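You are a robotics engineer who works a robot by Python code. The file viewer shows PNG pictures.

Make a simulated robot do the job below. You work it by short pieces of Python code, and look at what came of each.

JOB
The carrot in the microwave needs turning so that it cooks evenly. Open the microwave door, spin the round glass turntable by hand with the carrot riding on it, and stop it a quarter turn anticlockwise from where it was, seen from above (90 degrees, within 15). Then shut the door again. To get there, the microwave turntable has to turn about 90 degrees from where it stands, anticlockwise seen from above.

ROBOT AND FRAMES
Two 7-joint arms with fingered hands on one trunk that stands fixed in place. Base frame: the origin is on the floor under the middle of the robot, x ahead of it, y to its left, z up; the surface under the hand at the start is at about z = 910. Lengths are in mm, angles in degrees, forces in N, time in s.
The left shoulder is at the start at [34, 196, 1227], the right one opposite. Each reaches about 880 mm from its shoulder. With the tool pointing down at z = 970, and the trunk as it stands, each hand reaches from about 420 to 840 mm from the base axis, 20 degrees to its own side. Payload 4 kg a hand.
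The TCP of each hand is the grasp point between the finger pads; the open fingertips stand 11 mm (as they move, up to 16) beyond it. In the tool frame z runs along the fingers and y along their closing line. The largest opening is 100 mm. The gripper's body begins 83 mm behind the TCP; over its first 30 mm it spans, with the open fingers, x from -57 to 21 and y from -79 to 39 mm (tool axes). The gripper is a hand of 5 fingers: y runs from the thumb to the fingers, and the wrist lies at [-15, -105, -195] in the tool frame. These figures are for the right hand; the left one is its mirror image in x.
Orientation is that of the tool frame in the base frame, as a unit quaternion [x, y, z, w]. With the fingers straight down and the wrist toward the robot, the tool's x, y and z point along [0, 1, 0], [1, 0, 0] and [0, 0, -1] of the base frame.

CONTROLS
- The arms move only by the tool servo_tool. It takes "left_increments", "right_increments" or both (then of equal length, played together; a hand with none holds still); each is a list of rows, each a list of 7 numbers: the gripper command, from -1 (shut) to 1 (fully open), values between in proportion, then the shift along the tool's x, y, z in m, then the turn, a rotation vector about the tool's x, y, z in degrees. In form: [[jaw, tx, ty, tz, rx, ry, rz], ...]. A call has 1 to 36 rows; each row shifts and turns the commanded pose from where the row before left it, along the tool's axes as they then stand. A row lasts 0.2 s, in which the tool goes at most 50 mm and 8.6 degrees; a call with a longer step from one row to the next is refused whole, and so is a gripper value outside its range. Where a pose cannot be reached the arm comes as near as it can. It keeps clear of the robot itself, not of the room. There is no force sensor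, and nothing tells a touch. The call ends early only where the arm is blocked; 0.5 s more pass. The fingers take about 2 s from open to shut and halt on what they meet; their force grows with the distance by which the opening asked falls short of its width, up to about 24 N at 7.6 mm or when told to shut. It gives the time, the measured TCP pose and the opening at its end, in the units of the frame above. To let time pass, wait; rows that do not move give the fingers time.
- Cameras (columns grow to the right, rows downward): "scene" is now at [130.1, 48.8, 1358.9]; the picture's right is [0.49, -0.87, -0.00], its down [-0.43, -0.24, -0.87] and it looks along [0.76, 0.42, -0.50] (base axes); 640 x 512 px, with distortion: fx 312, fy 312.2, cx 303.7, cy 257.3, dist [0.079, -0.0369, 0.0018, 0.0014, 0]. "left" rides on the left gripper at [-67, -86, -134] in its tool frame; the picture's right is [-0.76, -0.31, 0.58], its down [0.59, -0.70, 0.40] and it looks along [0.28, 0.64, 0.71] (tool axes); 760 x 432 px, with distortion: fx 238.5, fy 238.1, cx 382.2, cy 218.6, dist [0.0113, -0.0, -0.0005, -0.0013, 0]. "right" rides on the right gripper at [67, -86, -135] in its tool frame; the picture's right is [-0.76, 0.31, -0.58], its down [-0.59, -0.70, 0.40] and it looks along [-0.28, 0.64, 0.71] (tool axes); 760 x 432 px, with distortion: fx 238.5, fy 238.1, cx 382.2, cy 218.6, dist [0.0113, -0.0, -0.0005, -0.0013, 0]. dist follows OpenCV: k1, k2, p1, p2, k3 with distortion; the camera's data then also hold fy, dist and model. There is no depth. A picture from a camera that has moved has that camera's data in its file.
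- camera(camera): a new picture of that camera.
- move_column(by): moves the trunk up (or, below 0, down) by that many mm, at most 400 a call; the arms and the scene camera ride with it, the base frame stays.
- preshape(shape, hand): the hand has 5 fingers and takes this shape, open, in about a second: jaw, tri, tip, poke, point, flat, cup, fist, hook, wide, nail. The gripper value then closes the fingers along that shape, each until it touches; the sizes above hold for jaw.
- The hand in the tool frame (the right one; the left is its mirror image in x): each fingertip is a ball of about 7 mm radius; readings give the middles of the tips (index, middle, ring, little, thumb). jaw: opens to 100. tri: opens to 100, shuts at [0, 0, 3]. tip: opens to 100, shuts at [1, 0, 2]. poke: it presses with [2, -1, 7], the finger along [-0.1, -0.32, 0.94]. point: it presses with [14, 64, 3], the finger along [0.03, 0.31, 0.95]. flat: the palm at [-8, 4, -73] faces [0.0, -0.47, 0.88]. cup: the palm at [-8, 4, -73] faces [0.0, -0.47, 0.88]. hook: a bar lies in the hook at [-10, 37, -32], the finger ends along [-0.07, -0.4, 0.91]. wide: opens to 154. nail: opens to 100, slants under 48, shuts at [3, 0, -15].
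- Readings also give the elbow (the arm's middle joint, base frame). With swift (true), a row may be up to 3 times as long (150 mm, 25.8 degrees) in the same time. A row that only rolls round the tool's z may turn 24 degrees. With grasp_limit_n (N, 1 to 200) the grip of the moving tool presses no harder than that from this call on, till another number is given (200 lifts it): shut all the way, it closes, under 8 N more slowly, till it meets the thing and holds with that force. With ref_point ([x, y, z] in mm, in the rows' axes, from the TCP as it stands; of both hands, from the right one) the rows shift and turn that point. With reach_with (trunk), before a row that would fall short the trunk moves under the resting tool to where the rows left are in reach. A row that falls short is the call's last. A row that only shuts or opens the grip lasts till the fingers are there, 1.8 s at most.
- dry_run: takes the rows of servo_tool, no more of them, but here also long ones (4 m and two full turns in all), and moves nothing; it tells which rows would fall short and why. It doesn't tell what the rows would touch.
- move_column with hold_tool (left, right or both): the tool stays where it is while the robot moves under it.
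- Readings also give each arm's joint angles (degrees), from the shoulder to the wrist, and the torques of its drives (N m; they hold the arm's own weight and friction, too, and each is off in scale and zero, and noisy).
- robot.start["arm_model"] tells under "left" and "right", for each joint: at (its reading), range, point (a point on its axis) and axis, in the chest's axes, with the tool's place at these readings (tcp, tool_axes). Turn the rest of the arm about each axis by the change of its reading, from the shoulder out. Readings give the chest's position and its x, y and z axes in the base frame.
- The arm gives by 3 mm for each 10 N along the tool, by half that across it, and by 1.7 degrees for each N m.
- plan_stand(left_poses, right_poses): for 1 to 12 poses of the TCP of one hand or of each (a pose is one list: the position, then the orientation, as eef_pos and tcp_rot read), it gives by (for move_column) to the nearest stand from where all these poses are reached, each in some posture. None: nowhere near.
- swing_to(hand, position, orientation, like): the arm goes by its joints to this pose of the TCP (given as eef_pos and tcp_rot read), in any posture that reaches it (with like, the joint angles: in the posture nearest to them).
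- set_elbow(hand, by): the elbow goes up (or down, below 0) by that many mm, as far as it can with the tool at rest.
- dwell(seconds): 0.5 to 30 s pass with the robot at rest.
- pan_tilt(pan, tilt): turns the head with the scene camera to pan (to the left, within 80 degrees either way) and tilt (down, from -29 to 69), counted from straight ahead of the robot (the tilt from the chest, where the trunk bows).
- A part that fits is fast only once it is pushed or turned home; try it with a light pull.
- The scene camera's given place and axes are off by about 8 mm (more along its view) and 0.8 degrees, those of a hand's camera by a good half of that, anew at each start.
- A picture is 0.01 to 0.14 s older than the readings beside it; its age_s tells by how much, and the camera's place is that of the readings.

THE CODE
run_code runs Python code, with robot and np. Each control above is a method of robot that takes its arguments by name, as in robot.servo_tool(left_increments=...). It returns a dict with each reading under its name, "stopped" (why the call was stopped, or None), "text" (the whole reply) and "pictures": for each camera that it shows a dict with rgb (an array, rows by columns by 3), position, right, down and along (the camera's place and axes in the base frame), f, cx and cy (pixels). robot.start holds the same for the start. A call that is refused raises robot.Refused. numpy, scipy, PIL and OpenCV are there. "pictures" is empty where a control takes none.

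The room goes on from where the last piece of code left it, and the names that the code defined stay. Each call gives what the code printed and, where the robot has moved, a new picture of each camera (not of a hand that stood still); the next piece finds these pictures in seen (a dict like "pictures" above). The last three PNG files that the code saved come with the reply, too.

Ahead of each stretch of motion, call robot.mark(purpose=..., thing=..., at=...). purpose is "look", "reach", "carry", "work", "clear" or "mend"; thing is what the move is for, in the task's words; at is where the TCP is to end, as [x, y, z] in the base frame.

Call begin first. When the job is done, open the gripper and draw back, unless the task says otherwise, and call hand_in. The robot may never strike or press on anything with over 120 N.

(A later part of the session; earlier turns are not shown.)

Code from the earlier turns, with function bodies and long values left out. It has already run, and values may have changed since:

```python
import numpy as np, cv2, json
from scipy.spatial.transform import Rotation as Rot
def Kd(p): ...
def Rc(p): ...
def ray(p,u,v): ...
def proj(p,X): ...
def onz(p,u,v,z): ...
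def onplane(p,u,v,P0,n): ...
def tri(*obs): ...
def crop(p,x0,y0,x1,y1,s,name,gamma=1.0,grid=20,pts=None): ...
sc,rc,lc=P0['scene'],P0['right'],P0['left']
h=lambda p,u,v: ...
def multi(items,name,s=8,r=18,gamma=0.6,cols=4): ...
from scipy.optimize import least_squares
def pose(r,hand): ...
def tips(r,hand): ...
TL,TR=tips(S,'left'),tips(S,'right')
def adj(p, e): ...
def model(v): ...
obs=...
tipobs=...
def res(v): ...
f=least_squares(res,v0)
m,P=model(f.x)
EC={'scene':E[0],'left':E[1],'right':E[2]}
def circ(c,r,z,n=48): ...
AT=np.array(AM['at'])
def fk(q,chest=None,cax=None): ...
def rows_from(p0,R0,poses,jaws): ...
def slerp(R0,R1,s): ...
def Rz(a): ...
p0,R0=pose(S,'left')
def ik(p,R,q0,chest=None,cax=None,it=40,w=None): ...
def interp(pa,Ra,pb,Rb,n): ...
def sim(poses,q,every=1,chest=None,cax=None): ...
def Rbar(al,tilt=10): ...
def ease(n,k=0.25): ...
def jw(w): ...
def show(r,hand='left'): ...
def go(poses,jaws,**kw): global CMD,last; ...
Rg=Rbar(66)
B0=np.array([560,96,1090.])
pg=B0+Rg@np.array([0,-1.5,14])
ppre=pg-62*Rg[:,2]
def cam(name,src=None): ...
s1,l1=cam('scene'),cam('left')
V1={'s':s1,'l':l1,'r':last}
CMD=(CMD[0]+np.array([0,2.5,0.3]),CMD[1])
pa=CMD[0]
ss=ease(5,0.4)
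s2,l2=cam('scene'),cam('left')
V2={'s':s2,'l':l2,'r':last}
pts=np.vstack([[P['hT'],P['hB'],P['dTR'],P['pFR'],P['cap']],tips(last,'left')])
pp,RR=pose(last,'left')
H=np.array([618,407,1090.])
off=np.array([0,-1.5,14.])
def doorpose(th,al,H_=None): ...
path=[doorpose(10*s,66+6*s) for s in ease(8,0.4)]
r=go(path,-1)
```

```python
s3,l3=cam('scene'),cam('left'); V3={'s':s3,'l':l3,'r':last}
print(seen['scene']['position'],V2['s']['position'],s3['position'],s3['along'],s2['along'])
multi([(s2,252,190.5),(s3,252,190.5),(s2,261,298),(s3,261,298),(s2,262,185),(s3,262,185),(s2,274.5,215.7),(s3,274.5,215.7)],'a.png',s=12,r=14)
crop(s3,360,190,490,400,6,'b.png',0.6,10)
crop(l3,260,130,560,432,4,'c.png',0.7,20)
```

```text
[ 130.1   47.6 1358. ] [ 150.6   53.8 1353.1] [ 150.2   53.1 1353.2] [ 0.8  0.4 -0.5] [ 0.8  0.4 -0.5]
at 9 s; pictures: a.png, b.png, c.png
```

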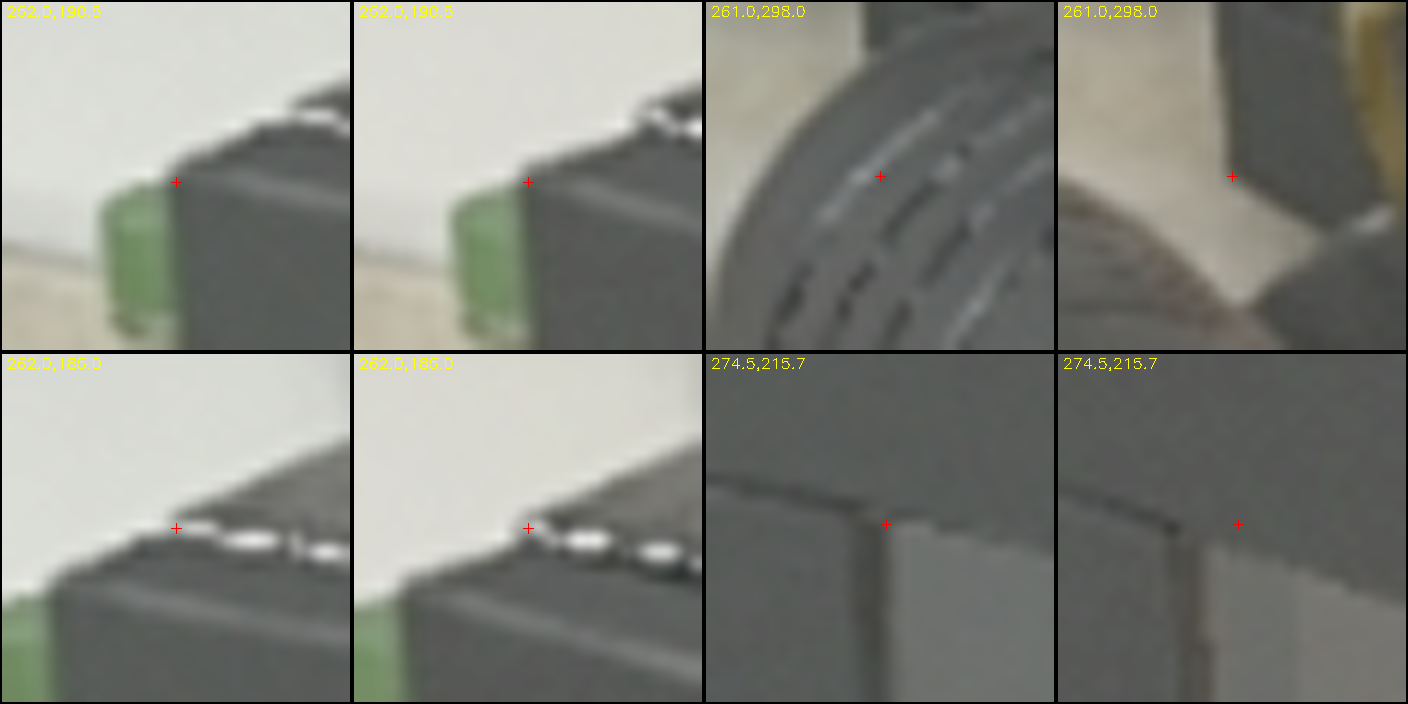

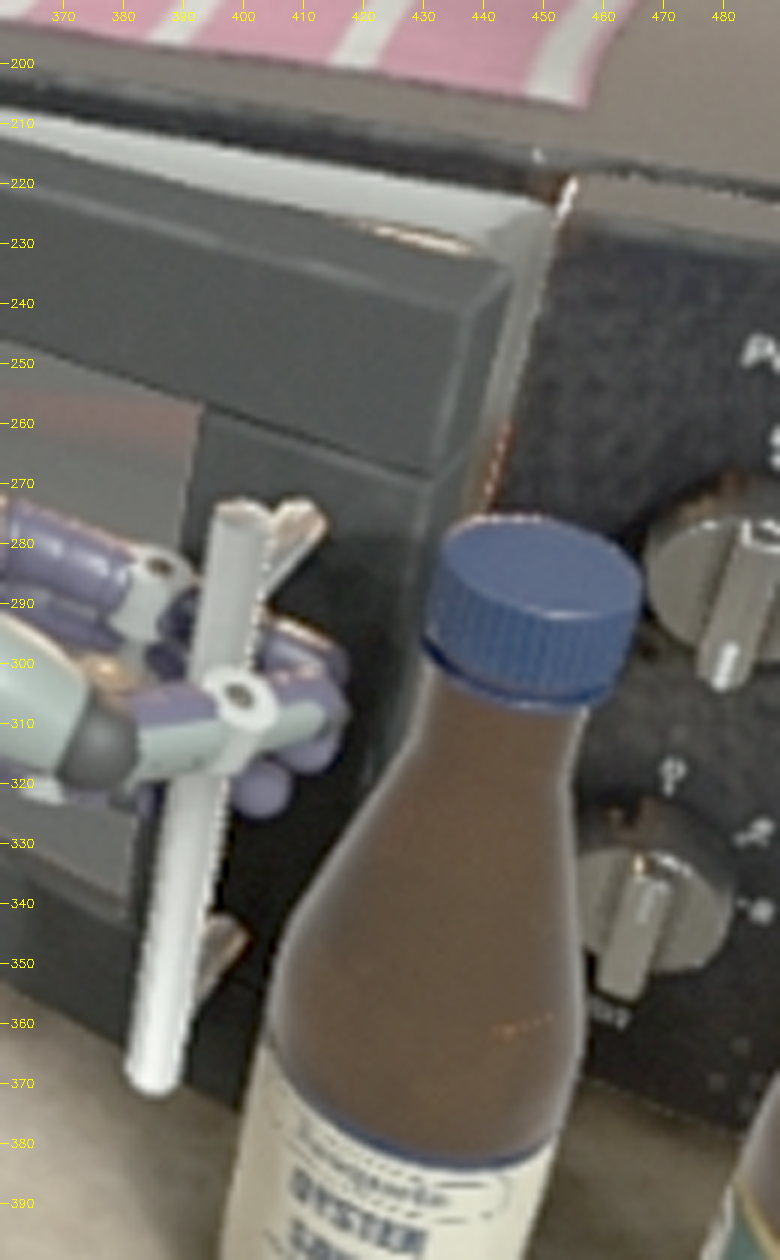

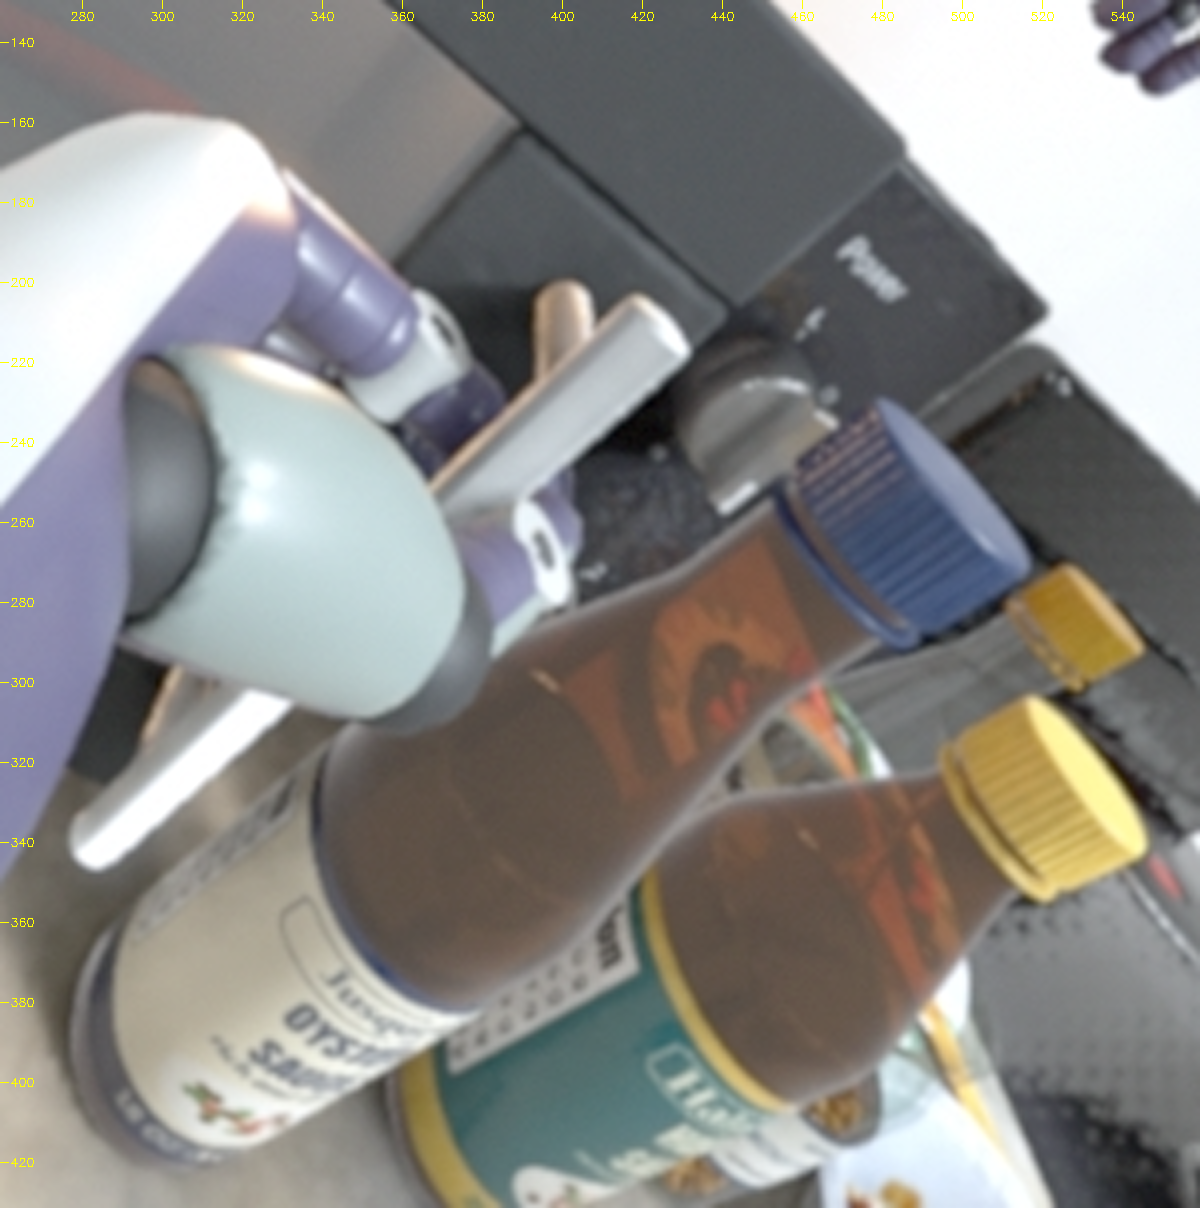

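```python
multi([(l1,462,248),(l1,339,343),(l1,503.5,209.5),(l1,566.5,269),(l1,429.3,204),(l1,468,237),(l2,424,213),(l2,284.5,339.5),(l2,483,170),(l2,562,251),(l2,388,161),(l2,440,207.5),(l3,423.5,212),(l3,283,339.5),(l3,485,166.5),(l3,521,207),(l3,390,161),(l3,442.5,206.5),(s3,399.5,275),(s3,385,368.5)],'a.png',s=8,r=16,cols=5)
crop(l2,240,280,600,432,4,'b.png',0.7,20)
crop(l1,290,300,600,432,4,'c.png',0.7,20)
```

```text
at 9 s; pictures: a.png, b.png, c.png
```

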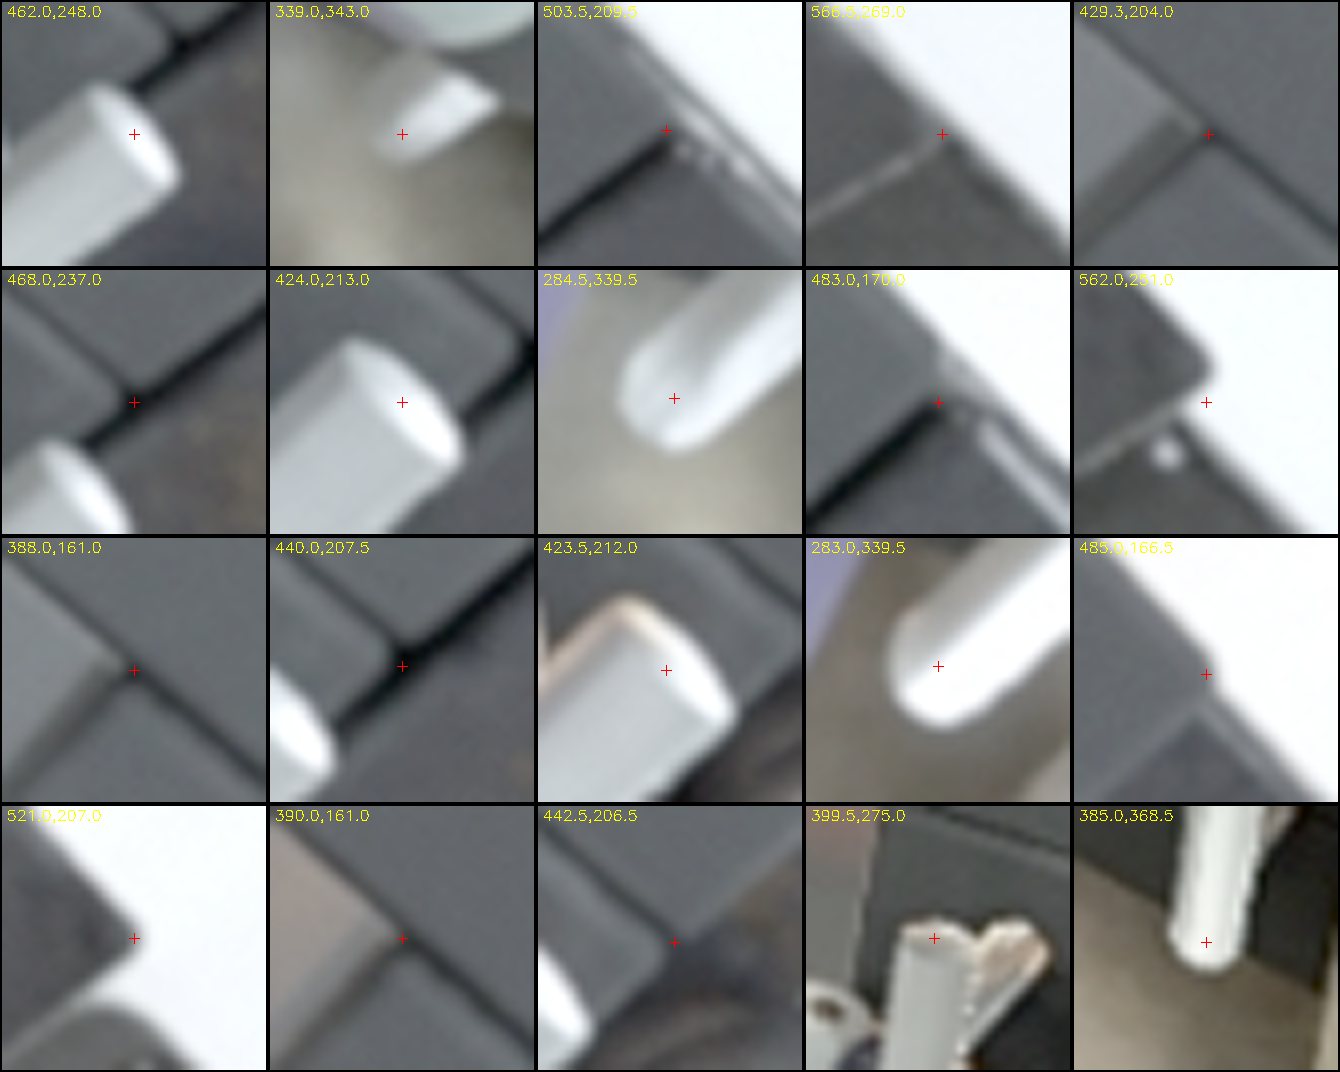

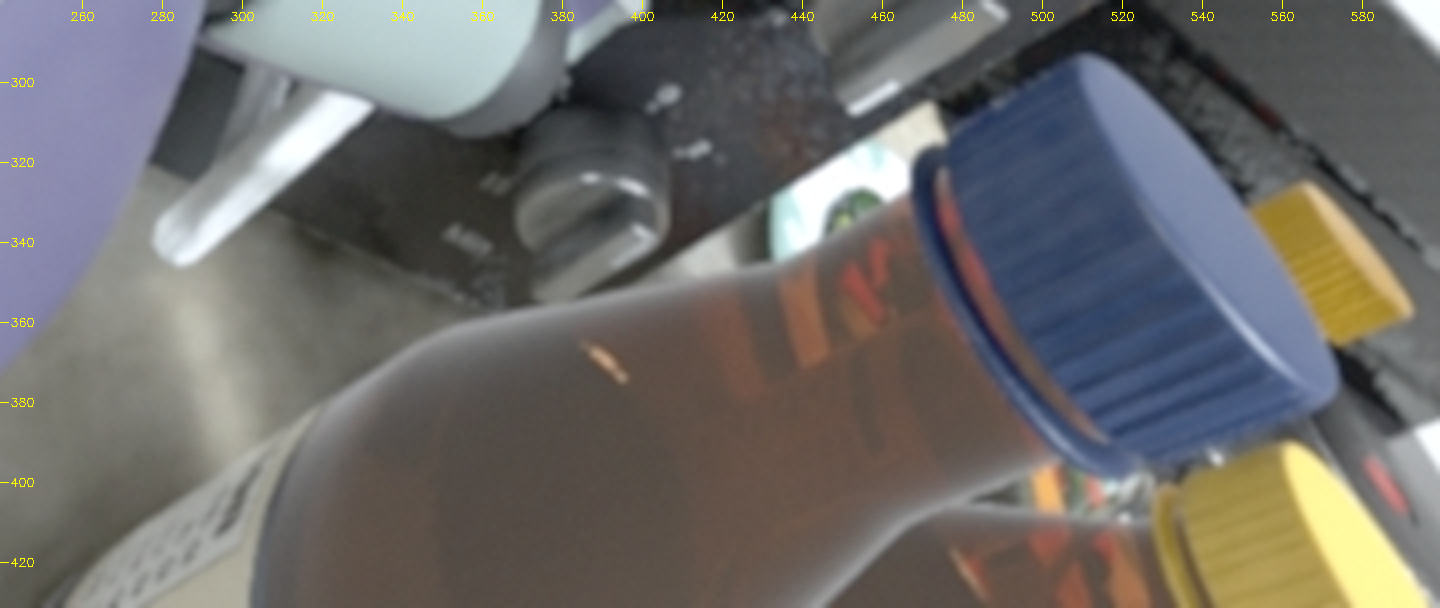

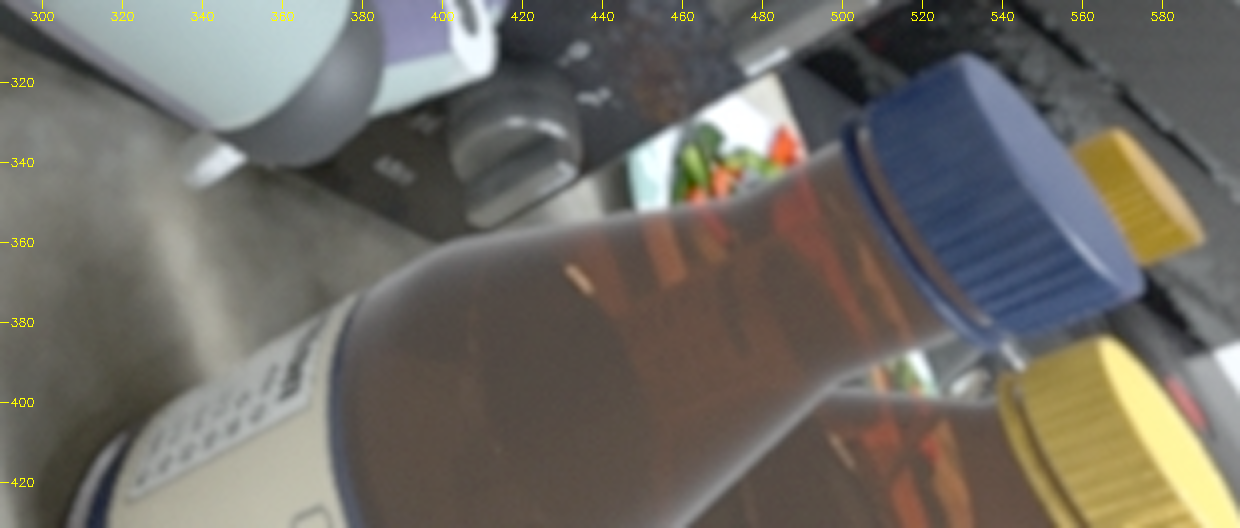

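```python
def raw(p,name):
    # undo adj
    e=EC[name];R2=Rc(p);R=R2@Rot.from_rotvec(np.radians(e[3:6])).as_matrix().T
    q=dict(p);q['position']=p['position']-R@e[:3];q['right'],q['down'],q['along']=R.T;return q
RAW={'s':(sc,0),'l':(lc,1),'r':(rc,2),'l1':(raw(l1,'left'),1),'l2':(raw(l2,'left'),1),'l3':(raw(l3,'left'),1),'s1':(raw(s1,'scene'),0),'s3':(raw(s3,'scene'),0)}
c_=lambda x0,y0,s:(lambda X,Y:(x0+X/s-.5,y0+Y/s-.5))
a=c_(360,190,6);b=c_(260,130,4);c=c_(240,280,4);d=c_(290,300,4);e_=c_(660,20,6);g=c_(0,320,6)
sil=[('s3',*a(256,1050)),('s3',*a(222,1240)),('s3',*a(562,1130)),('s3',*a(530,1250)),
('l3',*b(300,760)),('l3',*b(150,884)),('l3',*b(480,1013)),('l3',*b(300,1118)),
('l2',*c(315,405)),('l2',*c(140,525)),('l1',*d(355,293)),('l1',*d(180,393)),('l',*e_(520,300)),('l',*e_(330,580))]
obs2=obs+[('l1','hT',462,248,1),('l1','hB',339.3,343,1.5),('l1','dTR',503.5,209.5,1.5),('l1','pFR',567,268.5,1.5),('l1','gr',468,237,1),('l1','wn',429.3,204,1),('l1','cap',*d(1053,172),1.5),
('l2','hT',424.2,213.2,1),('l2','hB',284.7,339.3,1),('l2','dTR',483,170,1.5),('l2','pFR',563.3,247.5,1.5),('l2','gr',440,207.5,1),('l2','wn',388,161,1),('l2','cap',*c(1205,228),2),
('l3','hT*',424,211.7,1),('l3','hB*',283.3,340,1),('l3','dTR*',486,167,1.5),('l3','pFR',522,207.5,1.5),('l3','gr*',442.5,206.5,1),('l3','wn*',390,161,1),('l3','cap',*b(952,487),1.5),
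('s3','hT*',399.7,275.3,1),('s3','hB*',385,368.3,1),('s3','dTR*',*a(465,305),1.5),('s3','gr*',*a(432,477),1),('s3','wn*',*a(203,405),1),('s3','cap',*a(540,566),1),('s3','dTL*',251.4,190.2,1),('s3','dBL*',260.7,298.2,1),('s3','tFR',457.4,207,.7),('s3','dTRb*',*a(512,262),1.5),
('s','wn',405.3,243.5,1),('s','gr',*c_(300,220,7)(1015,216),1.5),('s1','hT',420,259.3,1),('s1','wn',*c_(300,220,7)(745,163),1),('s1','cap',*c_(300,220,7)(1055,455),1),('r','dTRb',224.5,214.5,1.5)]
T1=tips(V1['r'],'left');a7=c_(300,220,7);a5=c_(320,170,5)
tip2=tipobs+[('s1',T1[0],*a7(578,332),1.2),('s1',T1[1],*a7(555,400),1.2),('l1',T1[0],*a5(350,340),3),('l1',T1[1],*a5(268,400),3),('l1',TR[0],*a5(1295,85),2)]
nb=len(f.x)-18
def unpack(v):
    m,P=model(v); ex=v[nb:nb+9]; th,hx,hy,zg,wy,bx,by,br,td=ex
    c,s=np.cos(np.radians(m['yaw'])),np.sin(np.radians(m['yaw']))
    L=lambda a,b,z:np.array([m['x0']+c*a-s*b,m['y0']+s*a+c*b,z])
    P['gr']=L(0,-m['Wd'],zg);P['wn']=L(0,wy,zg);P['dTRb']=L(td,-m['Wd'],m['zt']);Hh=L(hx,hy,0)
    for k in list(P): P[k+'*']=Hh+Rz(-th)@(P[k]-Hh)
    E=v[nb+9:nb+27].reshape(3,6);N=v[nb+27:].reshape(-1,6)
    C={k:adj(adj(p,E[i]),N[j]) for j,(k,(p,i)) in enumerate(RAW.items())}
    return m,P,ex,Hh,E,N,C
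def res2(v):
    m,P,ex,Hh,E,N,C=unpack(v);r=[]
    for c,k,u,w,sg in obs2: r+=list((proj(C[c],P[k])[0]-[u,w])/sg)
    for c,X,u,w,sg in tip2: r+=list((proj(C[c],X)[0]-[u,w])/sg)
    for c,u,w in sil:
        o,dd=ray(C[c],u,w);n=np.array([-dd[1],dd[0]]);n/=np.linalg.norm(n);r.append((abs((ex[5:7]-o[:2])@n)-ex[7])/0.8)
    r+=list((P['cap'][:2]-ex[5:7])/0.3)
    r+=list(E[0]/[6,6,12,.6,.6,.6])+list(E[1]/[3,3,5,.4,.4,.4])+list(E[2]/[3,3,5,.4,.4,.4])+list((N/[.7,.7,.7,.15,.15,.15]).ravel())
    return np.array(r)
v0=np.r_[f.x[:nb],[10,0,0,1130,-290,498,52,31,30],f.x[nb:],np.zeros(6*len(RAW))]
f2=least_squares(res2,v0,loss='soft_l1');m,P,ex,Hh,E,N,C=unpack(f2.x)
print({k:round(float(a),1) for k,a in m.items()});print(ex,Hh);print(np.round(E,2).tolist());print(f2.fun)
def gap(v):
    m,P,ex,Hh,E,N,C=unpack(v);d=np.linalg.norm(ex[5:7]-Hh[:2])-ex[7]
    return np.array([d-np.linalg.norm((P[k]-Hh)[:2]) for k in('dTR','dTRb')])
G=np.array([(gap(f2.x+1e-3*np.eye(len(v0))[i])-gap(f2.x))/1e-3 for i in range(len(v0))]).T
Cv=np.linalg.inv(f2.jac.T@f2.jac);print('gap',gap(f2.x),np.sqrt(np.diag(G@Cv@G.T)),'sd',np.sqrt(np.diag(Cv))[nb:nb+9],P['hT'],P['hT*'])
```

```text
{'x0': 599.8, 'y0': 411.9, 'yaw': 0.0, 'zt': 1176.9, 'zb': 927.7, 'W': 453.9, 'Wd': 341.9, 'D': 326.3, 't': 32.9, 'hx': -40.7, 'hy': -315.9, 'hzt': 1136.2, 'hzb': 967.9, 'zbody': 1177.0}
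[  10.     5.3   10.2 1136.1 -287.9  496.9   52.6   32.    25.5] [605.1 422.1   0. ]
[[6.73, -7.06, 18.82, 0.05, 0.07, 0.42], [-4.73, -1.21, -2.77, -0.47, 0.19, -0.47], [-2.02, -1.53, -0.57, 0.18, 0.29, 0.34]]
[-0.  -0.4  0.5 -0.3 -0.4 -0.  -0.2  0.  -0.6  0.4 -0.  -0.   0.1  0.7 -0.2 -0.2  0.1  0.1  0.  -0.1 -0.4 -0.2 -0.2 -0.1 -0.   0.2 -0.3 -0.5  0.4  0.2  0.8
 -0.6  0.3 -0.1 -0.5  0.3 -0.8  0.5  0.   0.  -0.1 -0.1  0.3  0.1 -0.5  0.2 -0.2  0.   0.9 -0.3 -0.7 -0.3 -1.2 -0.4  0.9  0.1  0.1 -0.  -0.4 -0.2  0.2  0.2
  0.1  0.1  0.2  1.4  0.2  1.4 -0.6 -1.   0.4 -0.5 -0.5  0.5 -0.2 -0.6  0.1  0.3 -1.1 -0.1  0.1  0.5 -0.   0.1  0.3 -1.9  0.1  0.6 -0.  -1.8 -0.5  0.3 -0.6
 -0.9 -0.  -0.4 -0.2 -0.8  0.3  0.9  0.2  0.1 -0.1  0.7 -0.2 -0.1 -0.3 -0.4 -0.1  0.2 -0.5  0.1  1.   0.5  0.5  0.  -0.4 -0.6  0.  -0.4 -0.8 -0.2  0.1 -0.
  0.   0.   0.4  0.6  0.7 -0.5  0.1  0.5  0.1 -0.5  0.4 -0.   0.1 -0.6  0.8  0.7  0.2  0.4  1.   0.1  0.1  0.1 -0.5  0.1 -0.1  0.4  0.8  0.4  0.3 -0.2 -0.5
 -0.5  0.  -0.8  0.8 -0.4  0.6 -0.3 -0.3 -0.3 -0.4 -0.4 -0.2 -0.4 -0.4  0.8 -0.7  0.7 -0.7 -0.1 -1.   0.   1.  -0.2  0.2 -0.5 -0.8  0.4 -0.1  0.1 -0.5 -0.4
  0.5  0.6 -0.2  0.6 -1.   1.1 -1.  -0.6  1.1 -1.2  1.6  0.1  0.1  0.7 -1.6 -0.4 -0.6 -1.2  0.5 -1.2 -0.7 -0.5 -0.1  0.4  0.7  0.8  0.1 -0.   0.3 -0.1  0.3
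  0.   0.8 -0.7 -0.   0.3  0.7 -0.1 -0.1 -0.1 -0.   0.2  0.2  0.2 -1.1  0.3  0.2 -0.1 -0.6  0.4 -0.  -0.1 -0.1 -0.1  0.  -0.7 -0.   0.3 -0.1 -0.5  0.   0.1
 -0.  -0.1 -0.   0.  -0.1 -0.1  0.   0.  -0.3  0.1 -0.2  0.3]
gap [0.9 0.3] [0.9 1.1] sd [ 0.4  4.3 14.4  1.1  1.6  1.5  1.   0.3  1.8] [ 559.4   96.  1136.2] [ 503.2  108.9 1136.2]
at 9 s; pictures: none, as the robot has not moved
```

```python
EC={'scene':E[0],'left':E[1],'right':E[2]}
CMD=(CMD[0]-np.array([0,2.5,0.3]),CMD[1])
H=np.array([602.5,411,1090.]);B0=np.array([559.6,96,1090.]);off=np.array([0,-1.2,17.])
def alpha(th): return np.interp(th,[0,10,25,90],[66,72,78,80])
print(CMD[0],doorpose(10,72)[0])
path=[doorpose(10+7*s,alpha(10+7*s)) for s in ease(7,0.3)]
r=go(path,-1)
s4,l4=cam('scene'),cam('left')
crop(s4,360,190,490,450,5,'a.png',0.6,10)
crop(l4,200,100,560,432,4,'b.png',0.7,20)
```

```text
[ 509.7   94.7 1087.3] [ 509.6   91.9 1087. ]
rows 7 max step 7.1809603738163945 0.5086505190311552
t 11.2 stopped None tcp [471.2, 103.3, 1087.1] w 1.2 
 q [4.4, 22.8, 2.6, 133.6, 55.0, -52.5, 66.2] 
 tau [9.74, 5.33, 5.16, 5.36, -0.21, 1.46, 0.15] elbow [74.6, 326.3, 911.1] chest [15.4, -0.0, 1228.3]
 err [-1.4 -2.5  0.1] [-0.1 -0.3  0.4]
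at 11 s; pictures: scene, left, a.png, b.png
```

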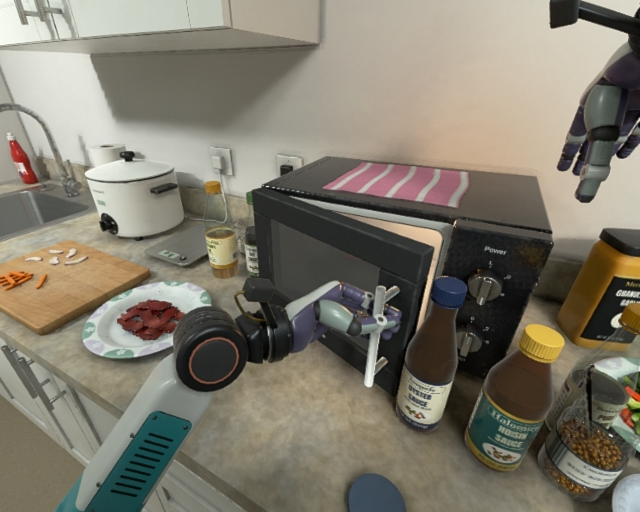

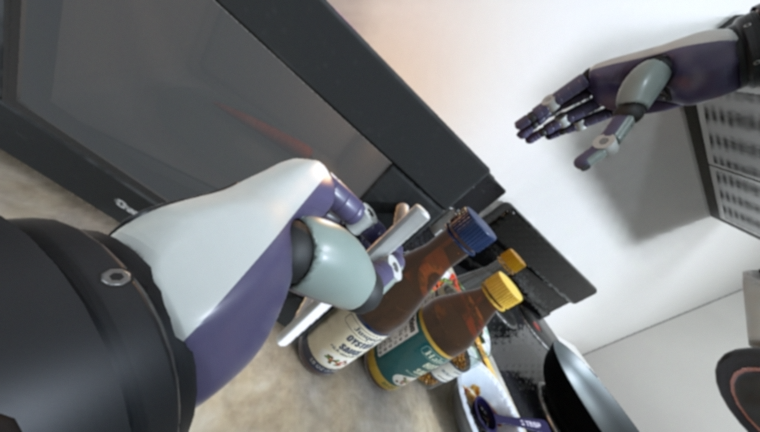

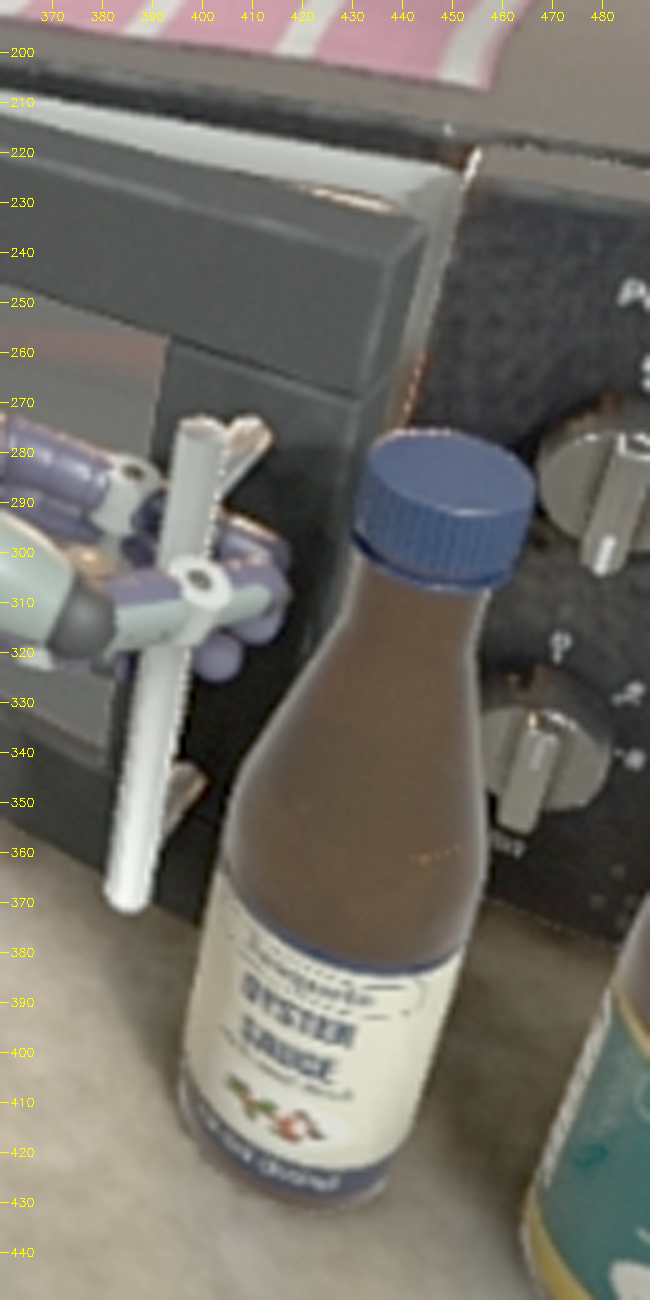

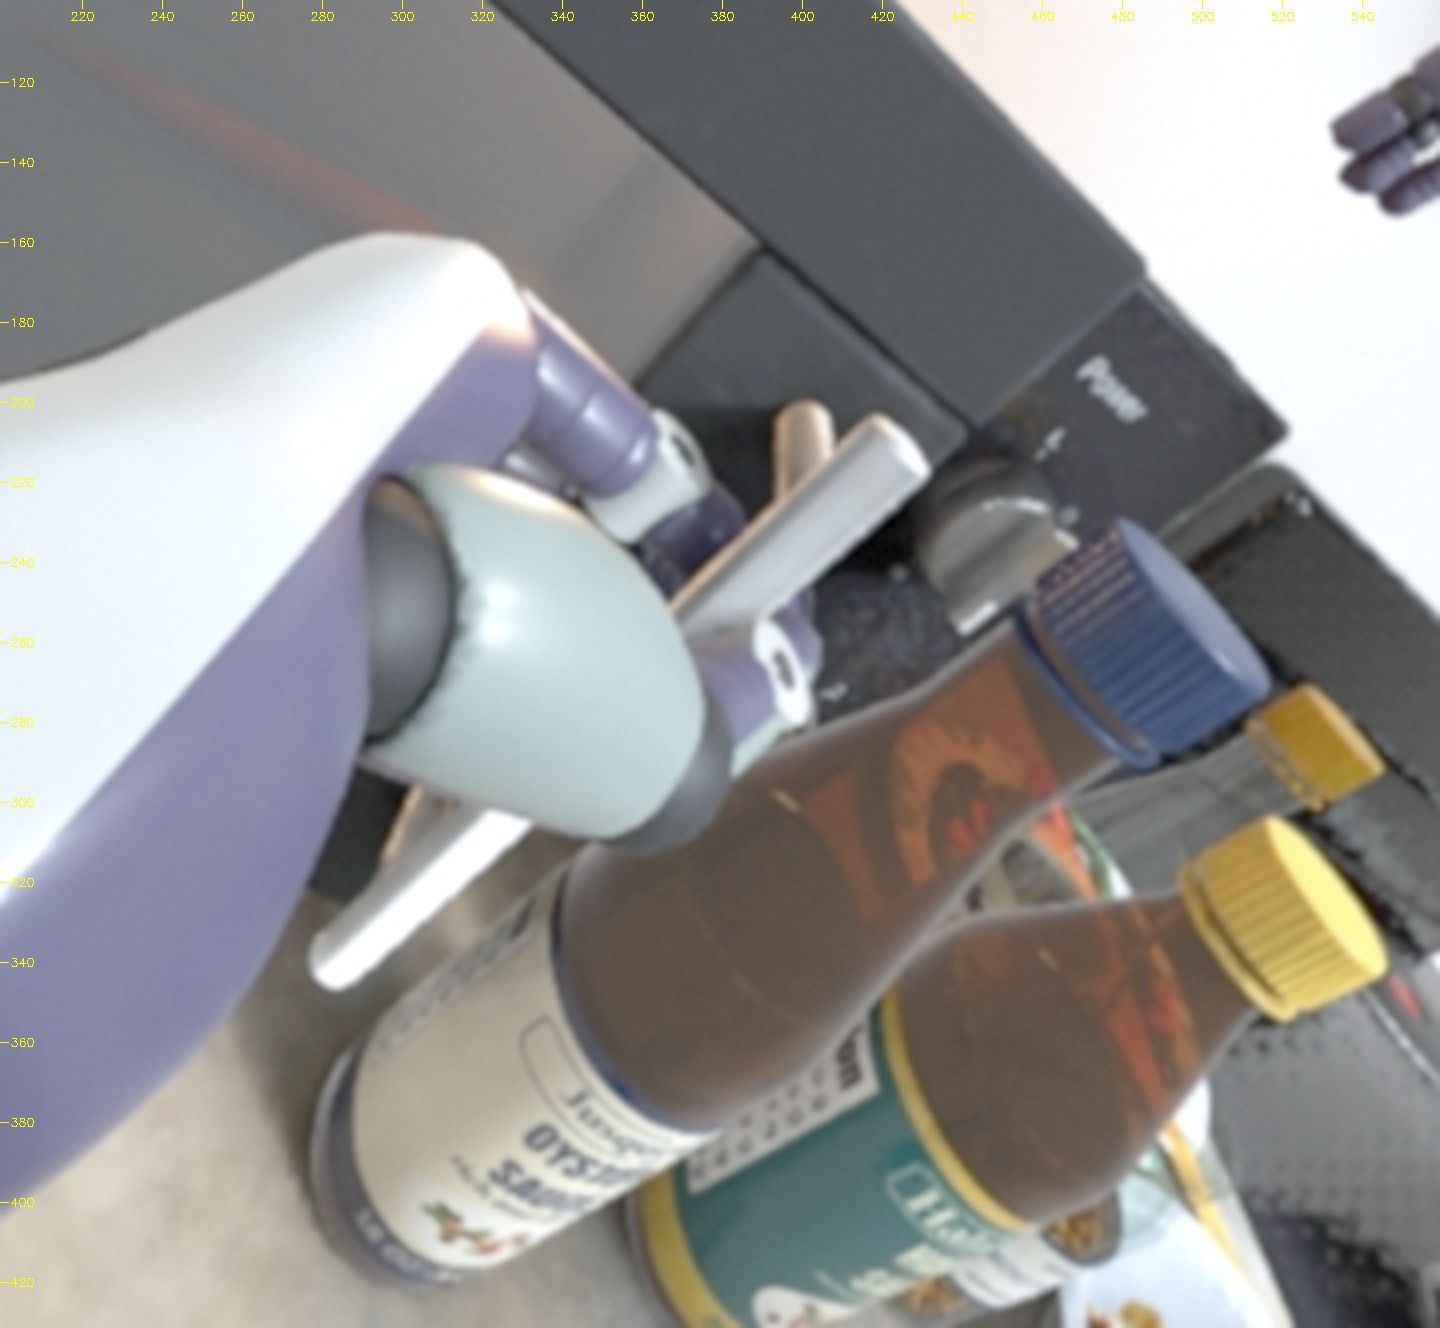

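```python
s4,l4=cam('scene'),cam('left')
def shift(pa,pb,box):
    x0,y0,x1,y1=box;A=cv2.cvtColor(pa['rgb'],7)[y0:y1,x0:x1].astype(np.float32);B=cv2.cvtColor(pb['rgb'],7)[y0:y1,x0:x1].astype(np.float32)
    return np.round(cv2.phaseCorrelate(A,B)[0],2).tolist()
print('oyster label',shift(s3,s4,(405,385,445,425)),'hoisin label',shift(s3,s4,(475,405,535,455)))
ths=[18.2,19.5,20.8,22.2,24,26.5,30,34,38,42,45.5,48.5,50]
r=go([doorpose(t,alpha(t)) for t in ths],-1)
```

```text
oyster label [0.2, 0.35] hoisin label [0.34, 0.29]
rows 13 max step 22.21405097727066 0.7199999999999936
t 14.3 stopped None tcp [333.4, 223.2, 1087.6] w 1.2 
 q [-26.5, 27.6, 39.2, 140.8, 98.6, -55.4, 41.5] 
 tau [1.83, 8.14, 5.82, 3.25, -0.17, 1.82, 0.12] elbow [-89.0, 371.3, 957.2] chest [13.2, -0.2, 1228.7]
 err [-2.3 -1.5  0.6] [-0.3 -0.1 -0. ]
at 14 s; pictures: scene, left
```

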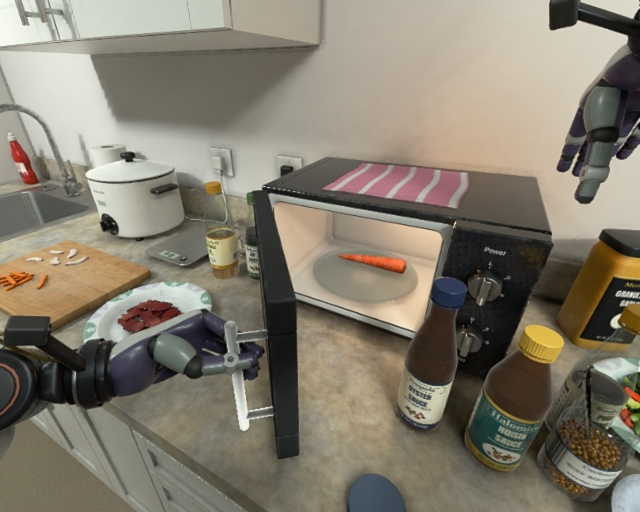

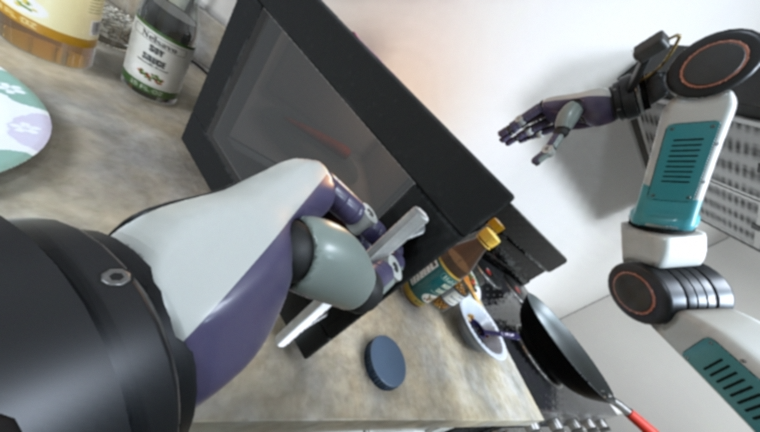

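```python
s5,l5=cam('scene'),cam('left');r5=last
print('oyster label',shift(s3,s5,(405,385,445,425)),'hoisin label',shift(s3,s5,(475,405,535,455)))
crop(s5,255,175,465,350,7,'a.png',1.0,10)
for n,(u,v) in dict(TL=(272,199),TR=(443,230),BL=(296,293),BR=(415,331)).items(): print(n,onplane(s5,u,v,[632,0,0],np.array([1.,0,0])))
print(onz(s5,230,323,1136),onz(s5,244,427,968),H+Rz(-50)@(B0-H))
```

```text
oyster label [0.13, 0.77] hoisin label [0.25, 0.69]
TL [ 632.   390.9 1154.1]
TR [ 632.    80.4 1154.9]
BL [632.  341.2 946.1]
BR [632.   87.9 949.7]
[ 331.   241.5 1136. ] [327.7 240.3 968. ] [ 333.6  241.4 1090. ]
at 14 s; pictures: a.png
```

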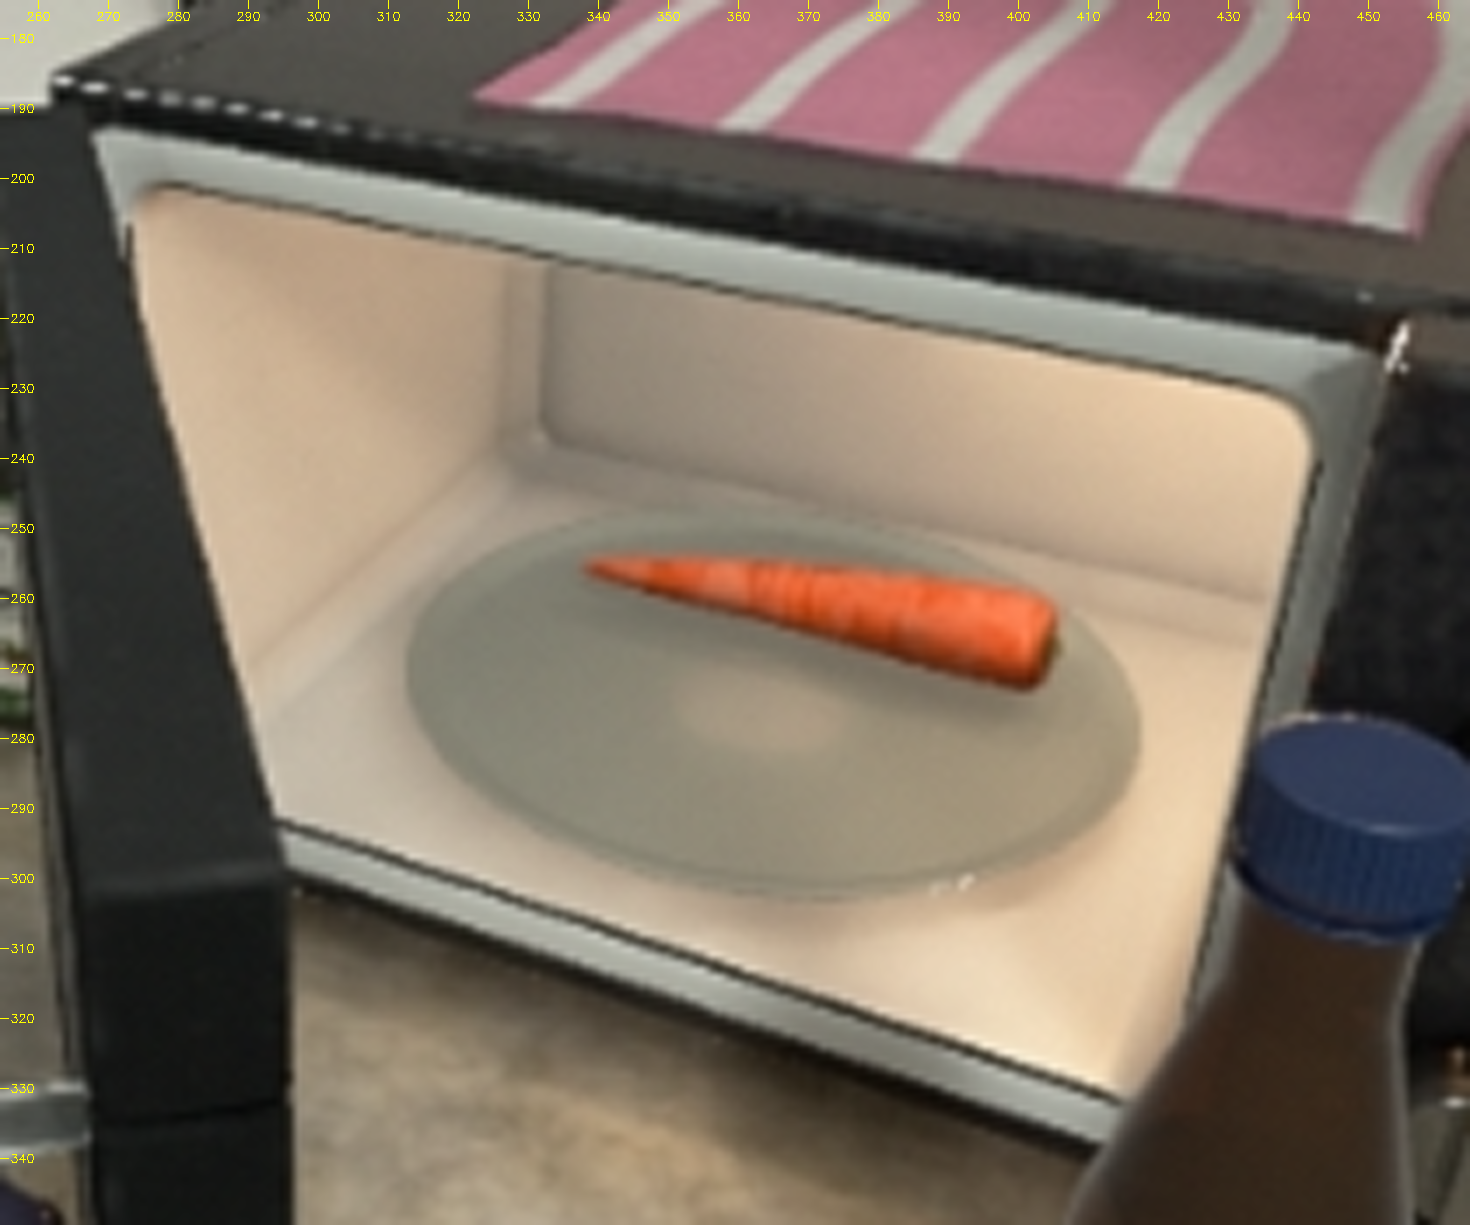

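```python
a=c_(255,175,7)
rim=[a(*q) for q in [(405,665),(425,603),(500,548),(600,517),(710,508),(830,519),(950,551),(1080,620),(1128,680),(1142,735),(1115,800),(1040,858),(920,895),(800,902),(660,880),(540,830),(450,760),(415,710)]]
def fitc(X):
    A=np.c_[2*X[:,:2],np.ones(len(X))];s=np.linalg.lstsq(A,(X[:,:2]**2).sum(1),rcond=None)[0];r=np.sqrt(s[2]+s[0]**2+s[1]**2);return s[:2],r,np.std(np.linalg.norm(X[:,:2]-s[:2],axis=1))
for z in (950,955,960,965,970,975):
    print(z,fitc(np.array([onz(s5,*q,z) for q in rim])),'carrot',onz(s5,*a(582,568),z+5),onz(s5,*a(1045,645),z+16))
print('hub',[onz(s5,*a(768,712),z) for z in (945,950,955)])
print('back-left corner',[onz(s5,*a(505,470),z) for z in (948,955)], 'back edge',onz(s5,*a(1255,640),950))
```

```text
950 (array([784.1, 240.1]), np.float64(124.39202491705899), np.float64(1.271645029266774)) carrot [816.1 321.8 955. ] [823.2 155.6 966. ]
955 (array([776.3, 237.8]), np.float64(122.86129041381979), np.float64(1.2559965106140254)) carrot [807.8 318.5 960. ] [814.5 154.2 971. ]
960 (array([768.4, 235.5]), np.float64(121.33055591058397), np.float64(1.2403479919613059)) carrot [799.5 315.1 965. ] [805.9 152.9 976. ]
965 (array([760.6, 233.2]), np.float64(119.7998214073451), np.float64(1.2246994733085834)) carrot [791.2 311.8 970. ] [797.3 151.6 981. ]
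970 (array([752.8, 230.9]), np.float64(118.2690869041102), np.float64(1.2090509546558705)) carrot [782.9 308.4 975. ] [788.7 150.3 986. ]
975 (array([745. , 228.5]), np.float64(116.73835240087199), np.float64(1.193402436003163)) carrot [774.6 305.  980. ] [780.  148.9 991. ]
hub [array([770.3, 232.5, 945. ]), array([762.7, 230.3, 950. ]), array([755.2, 228.1, 955. ])]
back-left corner [array([888.8, 387.7, 948. ]), array([876.1, 382. , 955. ])] back edge [889.1  96.9 950. ]
at 14 s; pictures: none, as the robot has not moved
```

```python
TT0=s5
H=np.array([601.5,410.5,1090.])
path=[doorpose(50+39*s,80) for s in ease(11,0.3)]
print(robot.dry_run(left_increments=rows_from(*CMD,path,-1))['text'][:60])
r=go(path,-1)
```

```text
every row is in reach
left fingertips at the last pose, as n
rows 11 max step 25.026314680101535 1.2307692307692286
t 17.0 stopped None tcp [288.1, 429.8, 1086.0] w 0.0 
 q [-26.7, 35.6, 61.9, 107.2, 125.1, -81.3, 20.4] 
 tau [-0.05, 12.02, 5.99, 4.11, 0.79, 0.34, -0.05] elbow [-82.5, 420.4, 988.3] chest [13.0, -0.2, 1228.7]
 err [ 0.1 -0.4 -1. ] [-0.2 -0.2  0.3]
at 17 s; pictures: scene, left
```

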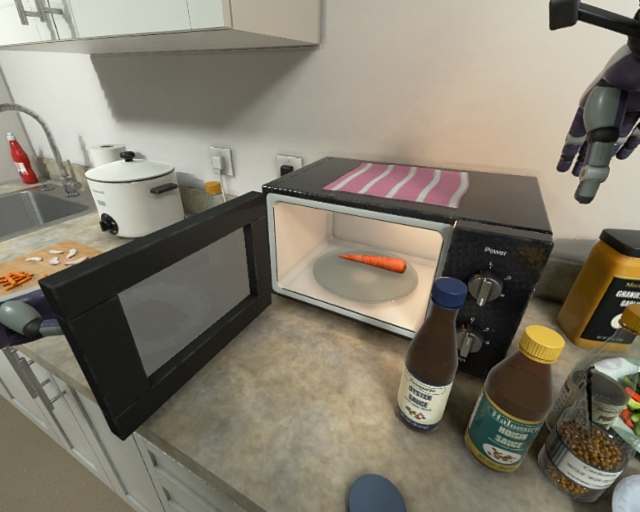

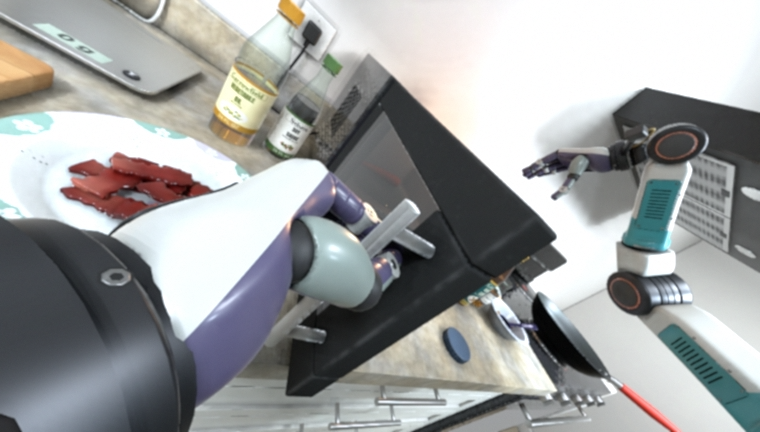

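```python
s6,l6=cam('scene'),cam('left');r6=last
print('door corners',onz(s6,38,279,1177),onz(s6,45,290,1177),onz(s6,124,440,928),onz(s6,262,192,1177))
n=np.array([1.,0,0])
cb=onplane(s6,319,44,[935,0,0],n);print('cabinet back corner',cb,'front',onz(s6,232,27,cb[2]),onz(s6,0,50,cb[2]))
print('hood back',onplane(l6,611,116,[935,0,0],n),onplane(l6,647,88,[935,0,0],n),onplane(l6,640,185,[935,0,0],n), onplane(l4,685,105,[935,0,0],n), onplane(l4,711,215,[935,0,0],n))
hb=onplane(l6,647,88,[935,0,0],n)
print(onplane(l6,759,112,hb,np.array([0,1.,0])),onplane(l6,759,160,hb,np.array([0,1.,0])))
hb=onplane(l6,611,116,[935,0,0],n)
print(onplane(l6,759,160,hb,np.array([0,1.,0])))
crop(l6,500,40,760,300,5,'a.png',0.7,20)
# how does the arm choose its elbow?
q=AT.copy();pth=[(p0+(ppre-p0)*s,slerp(R0,Rg,s)) for s in ease(16)]
q=sim(pth,q,99);q=sim([(pg,Rg)],q);q=sim([doorpose(t,alpha(t)) for t in np.arange(2,51,2)],q,99);q=sim([doorpose(t,80) for t in np.arange(51,90,2)],q,99)
```

```text
door corners [ 259.1  421.9 1177. ] [ 252.1  394.6 1177. ] [256.9 391.8 928. ] [ 600.4  389.6 1177. ]
cabinet back corner [ 935.   446.4 1417.9] front [ 608.3  426.8 1417.9] [ 666.  1288.  1417.9]
hood back [ 935.  -401.2 1613.6] [ 935.  -401.8 1731.8] [ 935.  -948.3 1630.3] [ 935.  -541.8 1624.2] [  935.  -1145.   1624.5]
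[ 653.7 -401.8 1734.4] [ 553.1 -401.8 1630.3]
[ 552.8 -401.2 1630. ]
0 tcp [ 462.  415. 1187.] q [  47.   64.    0.  110.   69. -105.   20.] elb [ 159.  507. 1142.] wr [ 356.  435. 1381.] 
15 tcp [ 539.  139. 1098.] q [ 14.  11.   8. 126.  46. -61.  62.] elb [129. 267. 903.] wr [ 364.  274. 1117.] 
0 tcp [ 564.   83. 1088.] q [ 16.   5.   0. 122.  37. -58.  63.] elb [145. 228. 903.] wr [ 389.  218. 1107.] 
0 tcp [ 554.   82. 1087.] q [ 15.   6.   1. 123.  38. -58.  63.] elb [139. 232. 901.] wr [ 382.  220. 1106.] 
24 tcp [ 336.  224. 1087.] q [-19.  20.  41. 140.  95. -66.  43.] elb [-61. 335. 926.] wr [ 195.  394. 1106.] 
0 tcp [ 332.  228. 1087.] q [-19.  21.  41. 139.  97. -67.  42.] elb [-61. 339. 927.] wr [ 195.  402. 1106.] 
19 tcp [ 288.  430. 1087.] q [-20.  33.  63. 108. 120. -87.  24.] elb [-59. 407. 970.] wr [ 151.  604. 1106.]
at 17 s; pictures: a.png
```

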